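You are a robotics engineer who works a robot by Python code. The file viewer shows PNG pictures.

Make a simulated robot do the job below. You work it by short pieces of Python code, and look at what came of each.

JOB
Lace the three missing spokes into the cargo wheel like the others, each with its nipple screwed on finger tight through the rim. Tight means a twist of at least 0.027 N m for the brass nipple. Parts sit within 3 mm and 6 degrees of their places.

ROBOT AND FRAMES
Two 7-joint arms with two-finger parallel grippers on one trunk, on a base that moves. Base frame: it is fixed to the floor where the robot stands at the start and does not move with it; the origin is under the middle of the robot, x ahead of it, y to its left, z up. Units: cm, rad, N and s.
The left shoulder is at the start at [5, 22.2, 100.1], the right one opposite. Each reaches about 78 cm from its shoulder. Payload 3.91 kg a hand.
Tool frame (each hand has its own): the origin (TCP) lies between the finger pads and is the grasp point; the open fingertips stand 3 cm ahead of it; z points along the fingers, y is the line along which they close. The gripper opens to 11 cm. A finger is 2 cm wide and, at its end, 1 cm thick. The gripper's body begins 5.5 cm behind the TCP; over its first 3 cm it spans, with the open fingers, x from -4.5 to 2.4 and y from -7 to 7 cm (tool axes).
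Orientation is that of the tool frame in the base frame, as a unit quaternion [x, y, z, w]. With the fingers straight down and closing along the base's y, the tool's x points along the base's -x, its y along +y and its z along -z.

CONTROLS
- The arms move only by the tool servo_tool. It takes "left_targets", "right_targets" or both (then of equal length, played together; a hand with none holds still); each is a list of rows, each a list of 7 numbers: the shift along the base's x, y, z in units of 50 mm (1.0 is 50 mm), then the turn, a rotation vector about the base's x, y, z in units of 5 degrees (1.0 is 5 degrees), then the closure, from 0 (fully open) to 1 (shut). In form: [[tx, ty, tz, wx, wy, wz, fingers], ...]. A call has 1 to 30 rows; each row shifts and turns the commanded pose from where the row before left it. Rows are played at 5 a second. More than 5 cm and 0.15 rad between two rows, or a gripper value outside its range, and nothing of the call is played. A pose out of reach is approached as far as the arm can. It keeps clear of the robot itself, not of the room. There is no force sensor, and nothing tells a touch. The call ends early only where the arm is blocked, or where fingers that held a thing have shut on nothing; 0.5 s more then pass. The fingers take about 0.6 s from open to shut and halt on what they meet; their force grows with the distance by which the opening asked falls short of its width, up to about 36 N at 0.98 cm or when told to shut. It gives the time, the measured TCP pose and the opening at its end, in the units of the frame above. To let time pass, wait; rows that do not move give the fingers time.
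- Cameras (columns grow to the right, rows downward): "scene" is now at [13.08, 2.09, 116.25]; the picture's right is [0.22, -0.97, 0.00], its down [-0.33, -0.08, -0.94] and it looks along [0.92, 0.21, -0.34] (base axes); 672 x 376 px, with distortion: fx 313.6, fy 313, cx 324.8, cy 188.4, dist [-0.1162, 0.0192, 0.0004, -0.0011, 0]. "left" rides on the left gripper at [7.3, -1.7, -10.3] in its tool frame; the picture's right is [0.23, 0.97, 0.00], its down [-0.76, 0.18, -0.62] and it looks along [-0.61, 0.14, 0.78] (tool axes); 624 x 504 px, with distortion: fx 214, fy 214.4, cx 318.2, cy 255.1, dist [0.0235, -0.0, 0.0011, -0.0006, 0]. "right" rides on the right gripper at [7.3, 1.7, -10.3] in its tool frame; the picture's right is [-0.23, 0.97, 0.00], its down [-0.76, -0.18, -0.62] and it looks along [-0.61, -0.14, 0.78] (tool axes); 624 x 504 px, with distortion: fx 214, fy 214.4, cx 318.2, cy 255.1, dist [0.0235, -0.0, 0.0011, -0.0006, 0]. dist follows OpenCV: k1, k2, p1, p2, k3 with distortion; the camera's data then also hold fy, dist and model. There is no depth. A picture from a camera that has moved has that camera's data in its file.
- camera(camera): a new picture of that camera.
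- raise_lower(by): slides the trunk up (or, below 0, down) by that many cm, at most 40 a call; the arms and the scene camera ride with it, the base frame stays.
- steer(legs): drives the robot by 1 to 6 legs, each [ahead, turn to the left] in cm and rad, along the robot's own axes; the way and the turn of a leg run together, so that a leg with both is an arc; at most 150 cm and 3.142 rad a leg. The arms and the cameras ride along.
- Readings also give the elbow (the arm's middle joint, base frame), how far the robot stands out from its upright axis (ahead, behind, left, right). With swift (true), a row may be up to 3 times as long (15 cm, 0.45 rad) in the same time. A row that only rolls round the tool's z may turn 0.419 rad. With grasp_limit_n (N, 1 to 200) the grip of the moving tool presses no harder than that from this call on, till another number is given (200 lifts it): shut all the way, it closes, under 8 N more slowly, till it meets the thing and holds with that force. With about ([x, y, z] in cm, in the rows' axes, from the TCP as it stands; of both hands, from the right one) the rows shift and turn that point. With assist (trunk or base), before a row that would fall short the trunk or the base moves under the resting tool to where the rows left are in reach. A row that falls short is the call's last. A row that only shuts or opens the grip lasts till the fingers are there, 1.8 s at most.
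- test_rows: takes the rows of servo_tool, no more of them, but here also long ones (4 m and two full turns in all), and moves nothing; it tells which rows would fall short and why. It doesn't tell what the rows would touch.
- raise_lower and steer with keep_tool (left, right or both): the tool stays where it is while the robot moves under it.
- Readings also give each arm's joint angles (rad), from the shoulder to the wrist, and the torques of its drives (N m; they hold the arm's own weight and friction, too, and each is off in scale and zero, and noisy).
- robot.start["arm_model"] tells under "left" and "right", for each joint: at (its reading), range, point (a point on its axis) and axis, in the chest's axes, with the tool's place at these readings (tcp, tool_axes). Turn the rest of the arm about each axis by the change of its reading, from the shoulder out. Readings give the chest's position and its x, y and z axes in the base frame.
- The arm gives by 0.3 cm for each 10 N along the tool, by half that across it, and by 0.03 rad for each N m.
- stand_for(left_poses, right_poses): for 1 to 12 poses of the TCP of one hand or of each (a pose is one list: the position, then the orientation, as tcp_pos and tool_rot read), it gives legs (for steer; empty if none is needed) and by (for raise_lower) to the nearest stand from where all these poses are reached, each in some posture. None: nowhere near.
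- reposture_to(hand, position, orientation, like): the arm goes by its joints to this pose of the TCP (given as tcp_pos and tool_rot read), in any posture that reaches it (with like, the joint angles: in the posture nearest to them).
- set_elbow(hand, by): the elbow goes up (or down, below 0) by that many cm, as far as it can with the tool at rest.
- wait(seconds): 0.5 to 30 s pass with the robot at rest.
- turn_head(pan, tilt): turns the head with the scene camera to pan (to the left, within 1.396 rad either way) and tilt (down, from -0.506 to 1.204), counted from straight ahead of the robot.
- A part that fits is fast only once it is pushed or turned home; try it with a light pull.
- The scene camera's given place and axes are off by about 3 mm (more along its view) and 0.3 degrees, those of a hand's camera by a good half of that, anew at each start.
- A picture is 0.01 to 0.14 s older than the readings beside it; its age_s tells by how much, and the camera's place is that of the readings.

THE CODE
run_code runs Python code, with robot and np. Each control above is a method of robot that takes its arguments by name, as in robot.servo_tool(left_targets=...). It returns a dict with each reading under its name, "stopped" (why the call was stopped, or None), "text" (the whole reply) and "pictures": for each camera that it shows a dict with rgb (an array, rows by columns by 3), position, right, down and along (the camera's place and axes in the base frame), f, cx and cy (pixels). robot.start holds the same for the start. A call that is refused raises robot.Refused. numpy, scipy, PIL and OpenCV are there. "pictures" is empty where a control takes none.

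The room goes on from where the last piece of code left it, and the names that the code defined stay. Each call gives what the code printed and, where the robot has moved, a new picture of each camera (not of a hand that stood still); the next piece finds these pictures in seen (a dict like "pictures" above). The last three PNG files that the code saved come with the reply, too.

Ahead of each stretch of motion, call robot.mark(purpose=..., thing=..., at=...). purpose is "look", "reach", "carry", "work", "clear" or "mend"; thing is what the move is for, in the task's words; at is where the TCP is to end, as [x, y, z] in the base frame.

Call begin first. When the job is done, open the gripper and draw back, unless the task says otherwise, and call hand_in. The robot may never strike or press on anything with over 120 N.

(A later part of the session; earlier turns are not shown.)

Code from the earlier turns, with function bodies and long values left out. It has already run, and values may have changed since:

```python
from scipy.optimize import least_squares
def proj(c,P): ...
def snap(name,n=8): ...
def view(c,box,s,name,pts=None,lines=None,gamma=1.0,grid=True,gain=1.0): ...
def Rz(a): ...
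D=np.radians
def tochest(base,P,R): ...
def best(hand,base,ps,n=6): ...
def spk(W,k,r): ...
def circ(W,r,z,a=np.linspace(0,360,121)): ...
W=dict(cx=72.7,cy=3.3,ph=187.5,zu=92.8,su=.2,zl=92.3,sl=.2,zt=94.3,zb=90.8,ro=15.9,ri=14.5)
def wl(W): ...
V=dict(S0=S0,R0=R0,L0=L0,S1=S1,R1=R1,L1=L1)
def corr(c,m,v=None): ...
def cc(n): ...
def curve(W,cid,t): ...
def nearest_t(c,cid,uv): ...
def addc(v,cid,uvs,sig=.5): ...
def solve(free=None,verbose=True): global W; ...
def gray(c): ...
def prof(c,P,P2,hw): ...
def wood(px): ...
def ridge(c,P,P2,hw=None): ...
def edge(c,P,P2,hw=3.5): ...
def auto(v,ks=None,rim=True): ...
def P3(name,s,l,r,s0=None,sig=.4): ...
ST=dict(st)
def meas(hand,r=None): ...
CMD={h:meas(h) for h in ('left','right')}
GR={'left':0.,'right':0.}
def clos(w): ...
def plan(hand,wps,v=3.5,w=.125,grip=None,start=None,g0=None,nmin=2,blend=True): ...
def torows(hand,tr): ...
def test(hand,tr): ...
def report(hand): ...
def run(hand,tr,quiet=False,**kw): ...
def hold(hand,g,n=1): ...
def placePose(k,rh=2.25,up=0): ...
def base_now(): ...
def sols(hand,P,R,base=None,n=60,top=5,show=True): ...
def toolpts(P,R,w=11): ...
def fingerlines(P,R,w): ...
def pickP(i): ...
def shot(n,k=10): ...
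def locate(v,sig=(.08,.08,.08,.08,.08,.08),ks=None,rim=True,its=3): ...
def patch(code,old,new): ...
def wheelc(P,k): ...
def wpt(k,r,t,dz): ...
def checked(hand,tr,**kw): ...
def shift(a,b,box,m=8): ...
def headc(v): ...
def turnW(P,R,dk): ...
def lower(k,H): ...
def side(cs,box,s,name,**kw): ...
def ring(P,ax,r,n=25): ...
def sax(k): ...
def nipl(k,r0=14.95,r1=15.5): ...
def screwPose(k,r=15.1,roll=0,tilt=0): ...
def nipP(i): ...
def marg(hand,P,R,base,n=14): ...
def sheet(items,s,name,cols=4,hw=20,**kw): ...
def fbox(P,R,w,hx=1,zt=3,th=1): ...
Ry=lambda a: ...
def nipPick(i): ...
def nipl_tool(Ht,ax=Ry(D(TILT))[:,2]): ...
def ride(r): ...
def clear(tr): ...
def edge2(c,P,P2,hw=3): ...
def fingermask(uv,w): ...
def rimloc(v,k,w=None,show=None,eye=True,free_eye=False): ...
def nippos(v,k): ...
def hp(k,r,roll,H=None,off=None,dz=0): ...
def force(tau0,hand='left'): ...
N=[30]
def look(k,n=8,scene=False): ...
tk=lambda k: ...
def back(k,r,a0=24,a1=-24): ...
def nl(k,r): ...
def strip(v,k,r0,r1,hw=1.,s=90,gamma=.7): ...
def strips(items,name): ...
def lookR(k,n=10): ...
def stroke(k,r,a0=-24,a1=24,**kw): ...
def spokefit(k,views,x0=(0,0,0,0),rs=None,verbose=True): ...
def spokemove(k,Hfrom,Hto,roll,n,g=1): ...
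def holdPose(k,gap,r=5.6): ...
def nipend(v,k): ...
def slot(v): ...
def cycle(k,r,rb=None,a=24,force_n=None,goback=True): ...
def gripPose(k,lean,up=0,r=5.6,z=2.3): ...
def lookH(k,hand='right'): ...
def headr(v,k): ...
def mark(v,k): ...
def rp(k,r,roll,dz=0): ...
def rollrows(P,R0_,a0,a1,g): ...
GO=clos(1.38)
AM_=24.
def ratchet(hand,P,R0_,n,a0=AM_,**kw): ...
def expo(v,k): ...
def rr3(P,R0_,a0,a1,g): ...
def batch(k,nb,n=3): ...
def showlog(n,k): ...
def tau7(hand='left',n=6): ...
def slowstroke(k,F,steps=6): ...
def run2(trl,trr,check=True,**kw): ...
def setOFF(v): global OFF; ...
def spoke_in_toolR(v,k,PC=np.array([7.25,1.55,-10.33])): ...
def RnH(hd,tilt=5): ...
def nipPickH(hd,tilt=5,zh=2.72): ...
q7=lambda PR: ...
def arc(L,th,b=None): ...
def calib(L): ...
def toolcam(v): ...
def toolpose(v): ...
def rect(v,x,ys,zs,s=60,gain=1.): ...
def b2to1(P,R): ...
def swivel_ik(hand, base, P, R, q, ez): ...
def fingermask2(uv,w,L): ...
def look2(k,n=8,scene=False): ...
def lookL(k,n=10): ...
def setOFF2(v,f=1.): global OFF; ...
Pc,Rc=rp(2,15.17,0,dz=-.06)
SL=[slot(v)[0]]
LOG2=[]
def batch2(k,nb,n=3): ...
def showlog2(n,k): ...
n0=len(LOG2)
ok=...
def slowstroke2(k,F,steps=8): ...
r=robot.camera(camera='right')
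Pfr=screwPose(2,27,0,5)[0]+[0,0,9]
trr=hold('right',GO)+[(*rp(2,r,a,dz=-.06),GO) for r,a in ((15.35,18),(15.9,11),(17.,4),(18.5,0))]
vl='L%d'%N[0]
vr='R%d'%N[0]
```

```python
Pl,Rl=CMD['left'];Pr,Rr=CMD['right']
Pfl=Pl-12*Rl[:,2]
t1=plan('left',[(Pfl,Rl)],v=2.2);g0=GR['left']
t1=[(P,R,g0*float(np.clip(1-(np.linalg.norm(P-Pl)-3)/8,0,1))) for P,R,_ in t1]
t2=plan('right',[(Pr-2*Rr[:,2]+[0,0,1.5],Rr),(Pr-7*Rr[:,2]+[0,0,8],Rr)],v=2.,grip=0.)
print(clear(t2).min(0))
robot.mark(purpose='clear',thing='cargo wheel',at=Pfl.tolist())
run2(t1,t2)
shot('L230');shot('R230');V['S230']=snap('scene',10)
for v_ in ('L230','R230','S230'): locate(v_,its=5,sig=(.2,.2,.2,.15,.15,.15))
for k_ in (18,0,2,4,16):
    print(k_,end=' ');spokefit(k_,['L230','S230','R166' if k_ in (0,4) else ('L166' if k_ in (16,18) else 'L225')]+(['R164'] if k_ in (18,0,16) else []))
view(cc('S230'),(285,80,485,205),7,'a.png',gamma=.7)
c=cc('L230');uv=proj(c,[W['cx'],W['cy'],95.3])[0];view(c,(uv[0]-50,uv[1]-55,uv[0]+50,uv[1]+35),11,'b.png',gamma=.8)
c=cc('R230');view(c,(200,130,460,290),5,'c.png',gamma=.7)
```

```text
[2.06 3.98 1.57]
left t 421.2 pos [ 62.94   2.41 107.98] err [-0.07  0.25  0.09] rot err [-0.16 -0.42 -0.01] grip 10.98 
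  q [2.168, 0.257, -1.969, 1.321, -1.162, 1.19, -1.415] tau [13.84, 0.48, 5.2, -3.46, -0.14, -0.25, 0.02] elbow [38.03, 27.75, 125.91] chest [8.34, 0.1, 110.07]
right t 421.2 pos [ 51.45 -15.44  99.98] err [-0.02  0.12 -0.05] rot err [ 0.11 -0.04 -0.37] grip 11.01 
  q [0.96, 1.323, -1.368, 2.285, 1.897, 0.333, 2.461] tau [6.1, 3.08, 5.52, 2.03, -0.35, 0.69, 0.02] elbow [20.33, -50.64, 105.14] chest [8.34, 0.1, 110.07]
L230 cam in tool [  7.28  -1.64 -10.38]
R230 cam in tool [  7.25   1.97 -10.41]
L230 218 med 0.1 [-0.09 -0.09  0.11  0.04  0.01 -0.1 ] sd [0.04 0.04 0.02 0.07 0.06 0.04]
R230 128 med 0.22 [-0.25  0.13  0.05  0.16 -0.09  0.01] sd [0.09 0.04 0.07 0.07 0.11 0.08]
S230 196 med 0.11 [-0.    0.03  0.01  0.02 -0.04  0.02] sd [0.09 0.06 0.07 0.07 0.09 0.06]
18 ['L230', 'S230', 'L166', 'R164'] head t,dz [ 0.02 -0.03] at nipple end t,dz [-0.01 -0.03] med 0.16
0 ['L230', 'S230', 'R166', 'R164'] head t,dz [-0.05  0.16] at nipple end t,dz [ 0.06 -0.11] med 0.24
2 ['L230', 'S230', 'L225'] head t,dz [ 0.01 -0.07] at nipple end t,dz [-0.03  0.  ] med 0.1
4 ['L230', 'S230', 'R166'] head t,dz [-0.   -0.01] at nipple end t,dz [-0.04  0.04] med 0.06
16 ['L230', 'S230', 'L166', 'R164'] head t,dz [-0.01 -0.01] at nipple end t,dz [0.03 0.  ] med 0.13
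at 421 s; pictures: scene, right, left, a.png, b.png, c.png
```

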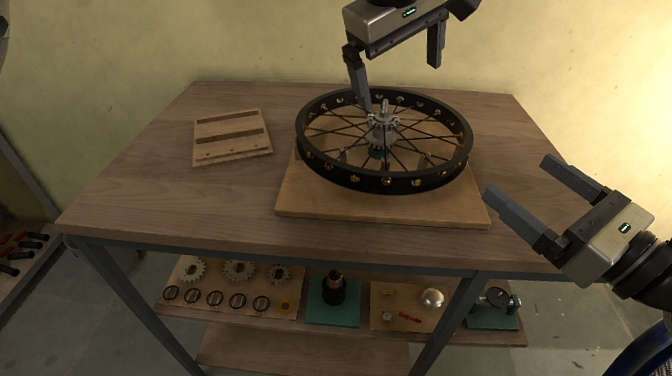

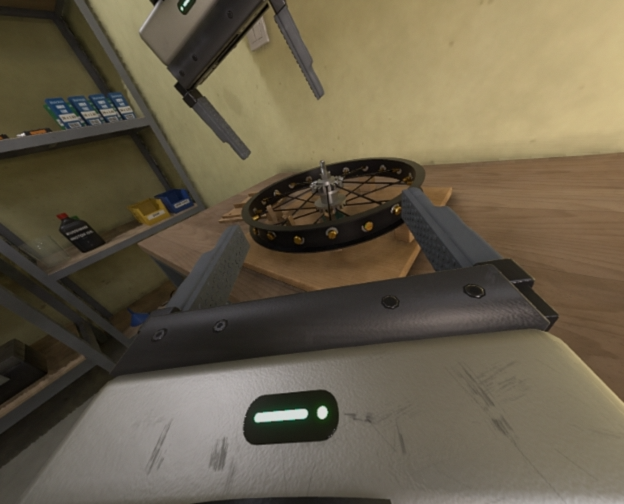

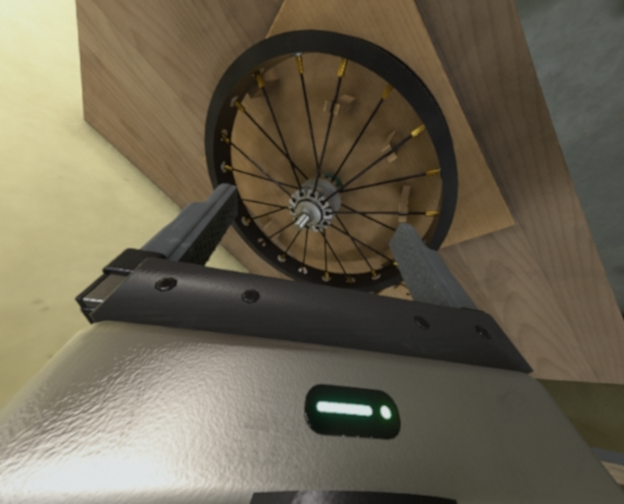

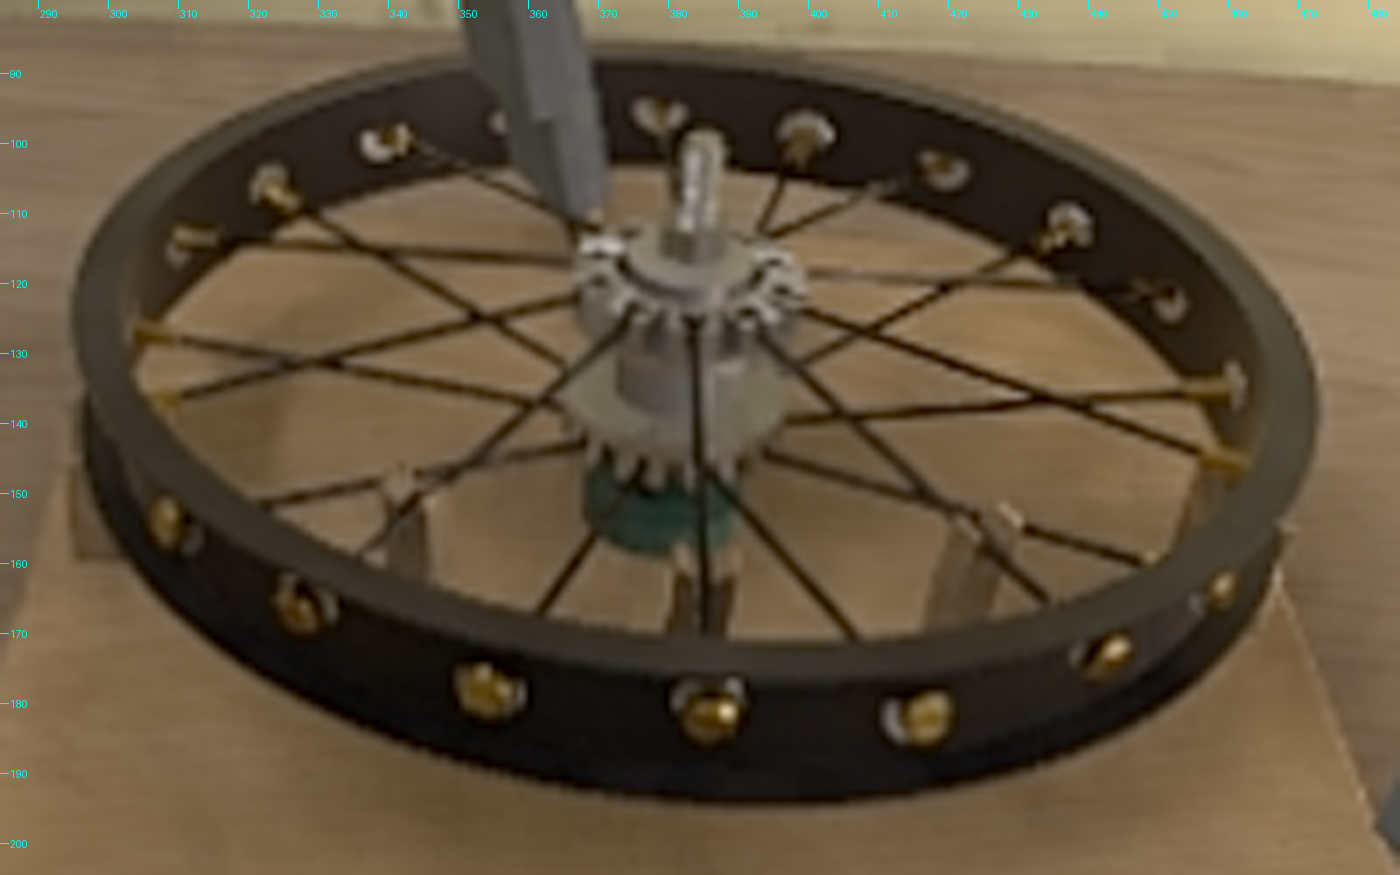

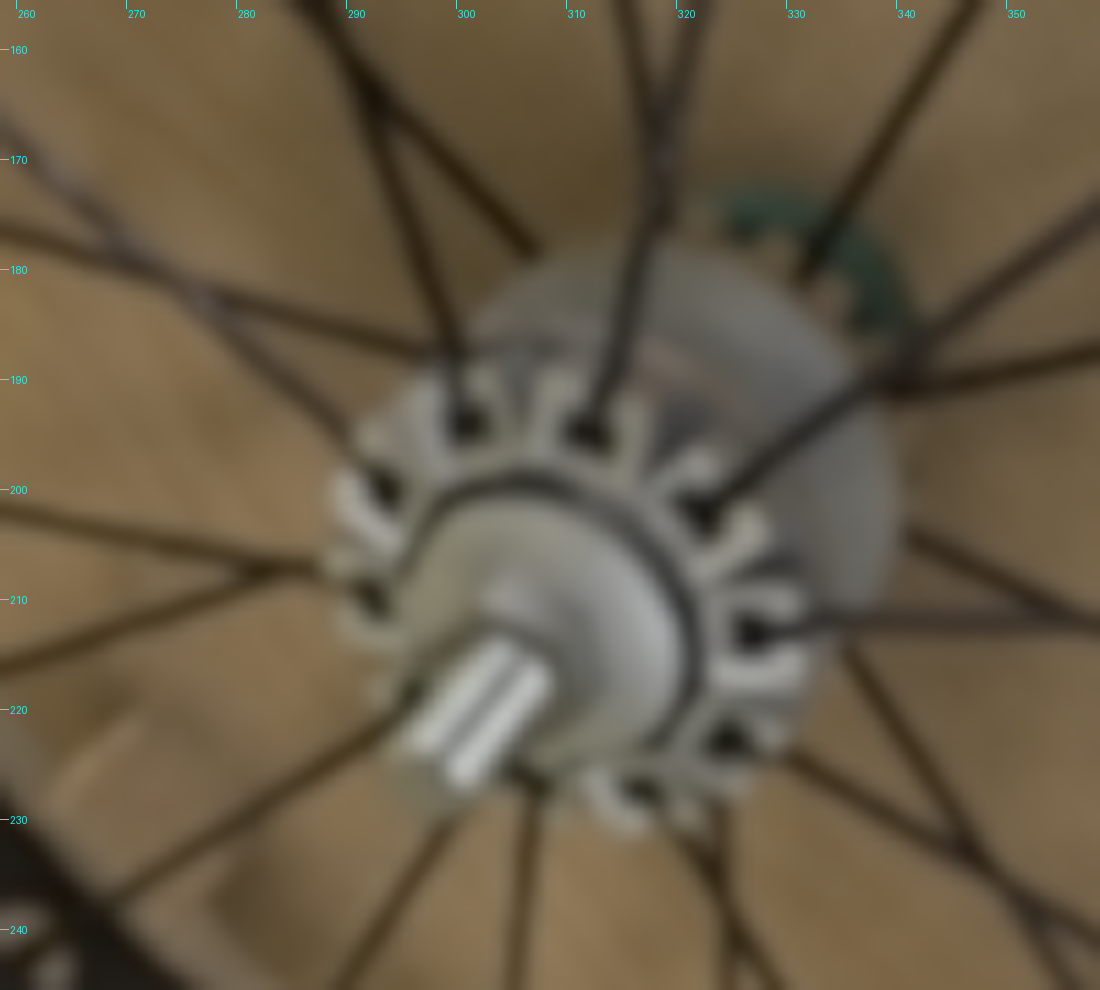

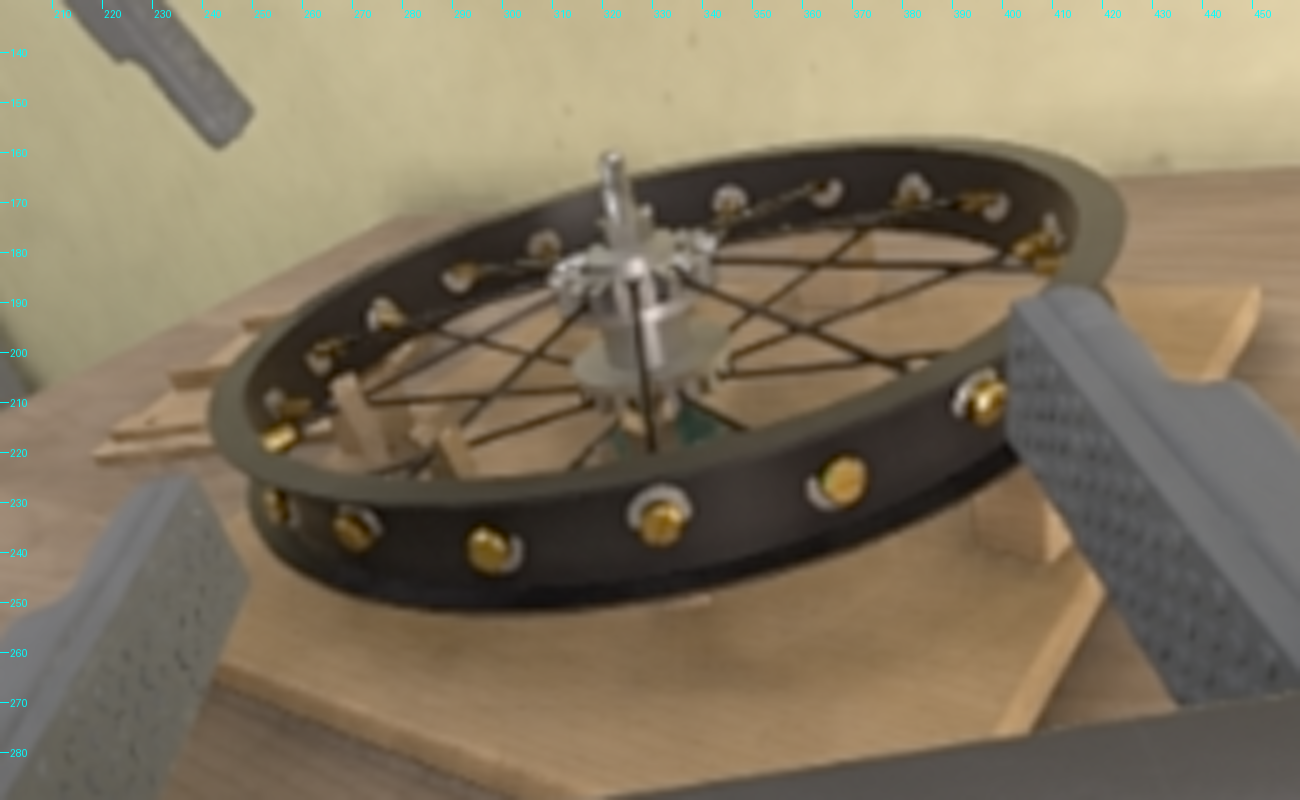

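```python
def spokefit2(k,views,r0=3.1,r1=13.):
    x=np.zeros(4);f=lambda x,r:spk(W,k,r)+np.outer(x[0]+(x[2]-x[0])*(r-2.4)/11,tk(k))+np.outer(x[1]+(x[3]-x[1])*(r-2.4)/11,[0,0,1])
    for it in range(4):
        ob=[]
        for v in views:
            c=cc(v);r=np.arange(r0,r1,.2);r=r[(abs(r-11)>.9)];p,n,s,pr=prof(c,f(x,r),f(x,r+.01),5)
            oth=np.vstack([proj(c,spk(W,j,np.arange(2.5,14.5,.05))) for j in range(20) if j!=k])
            hid=fingermask2(p,2.4,v[0]) if v[0]!='S' and v[1:]!='230' else np.zeros(len(p),bool)
            for i in range(len(r)):
                if hid[i] or np.isnan(pr[i]).any() or np.linalg.norm(oth-p[i],axis=1).min()<6: continue
                g=pr[i,:,0]-.8*pr[i,:,2];w=np.linspace(g[:3].mean(),g[-3:].mean(),len(g))-g
                if not w.max()>12 or abs(g[:3].mean()-g[-3:].mean())>.4*w.max(): continue
                w=np.clip(w-.3*w.max(),0,.5*w.max());ob.append((c,r[i],p[i]+n[i]*(w@s/w.sum()),n[i],v))
        r_=least_squares(lambda x:np.r_[[(proj(c,f(x,np.array([r])))[0]-uv)@n for c,r,uv,n,_ in ob],x*.1],x+1e-3,loss='soft_l1',f_scale=.3);x=r_.x
    print(k,'head t,dz',x[:2],'nipple end t,dz',x[2:],'n',len(ob),'med',np.median(abs(r_.fun)).round(2),'sd',(.2*np.sqrt(np.diag(np.linalg.inv(r_.jac.T@r_.jac)))).round(2),{v:sum(o[4]==v for o in ob) for v in views})
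for k_ in (0,18,4,16,19,1): spokefit2(k_,['L230','L225','R166','L166','R164'])
spokefit2(2,['L230','L225','S230'],r1=12)
spokefit2(0,['L230','L225','S230'],r1=12);spokefit2(0,['R166','R164','L166'])
L=[spk(W,k_,np.array([2.4,6,10,13.2])) for k_ in (18,0,2,4)]
view(cc('R230'),(270,165,370,235),12,'a.png',gamma=.7,lines=L)
c=cc('R166');uv=proj(c,[W['cx'],W['cy'],95.3])[0];view(c,(uv[0]-65,uv[1]-65,uv[0]+40,uv[1]+60),8,'b.png',gamma=.8)
```

```text
0 head t,dz [0.03 0.01] nipple end t,dz [ 0.03 -0.  ] n 79 med 0.06 sd [0.   0.01 0.   0.01] {'L230': 27, 'L225': 17, 'R166': 12, 'L166': 7, 'R164': 16}
18 head t,dz [0.05 0.06] nipple end t,dz [ 0.03 -0.01] n 84 med 0.07 sd [0.01 0.02 0.   0.01] {'L230': 17, 'L225': 10, 'R166': 2, 'L166': 25, 'R164': 30}
4 head t,dz [-0.01  0.01] nipple end t,dz [-0.01  0.02] n 62 med 0.03 sd [0.02 0.02 0.02 0.03] {'L230': 12, 'L225': 13, 'R166': 24, 'L166': 13, 'R164': 0}
16 head t,dz [-0.04 -0.04] nipple end t,dz [-0.01 -0.01] n 32 med 0.04 sd [0.1  0.13 0.07 0.08] {'L230': 11, 'L225': 0, 'R166': 1, 'L166': 10, 'R164': 10}
19 head t,dz [-0.   -0.03] nipple end t,dz [0.01 0.03] n 118 med 0.07 sd [0.   0.01 0.   0.01] {'L230': 34, 'L225': 23, 'R166': 5, 'L166': 32, 'R164': 24}
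1 head t,dz [ 0. -0.] nipple end t,dz [-0.    0.03] n 132 med 0.04 sd [0.   0.01 0.   0.01] {'L230': 36, 'L225': 24, 'R166': 38, 'L166': 12, 'R164': 22}
2 head t,dz [-0.02  0.  ] nipple end t,dz [ 0.02 -0.2 ] n 44 med 0.05 sd [0.05 0.24 0.05 0.22] {'L230': 20, 'L225': 24, 'S230': 0}
0 head t,dz [ 0.02 -0.06] nipple end t,dz [0.04 0.02] n 35 med 0.05 sd [0.03 0.09 0.03 0.07] {'L230': 22, 'L225': 13, 'S230': 0}
0 head t,dz [0.02 0.03] nipple end t,dz [ 0.03 -0.01] n 34 med 0.04 sd [0.   0.01 0.01 0.02] {'R166': 12, 'R164': 16, 'L166': 6}
at 421 s; pictures: a.png, b.png
```

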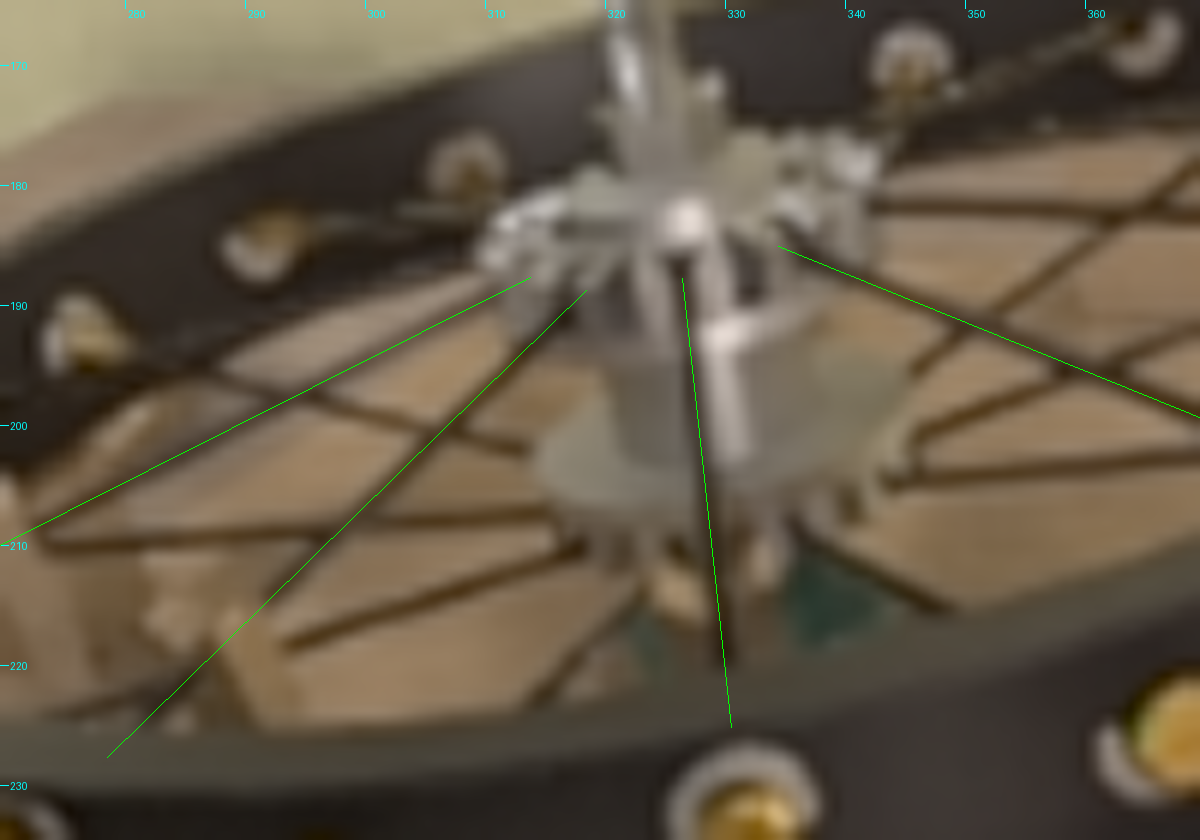

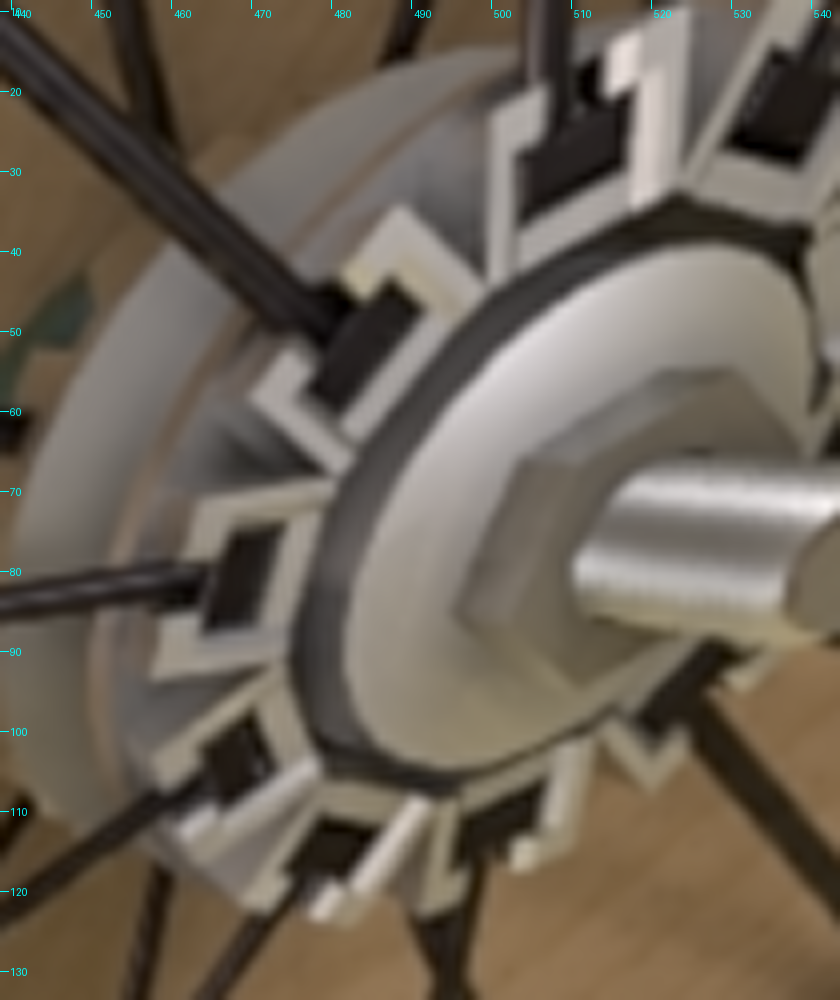

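Request:
hand_in()

```text
Handed in.
```

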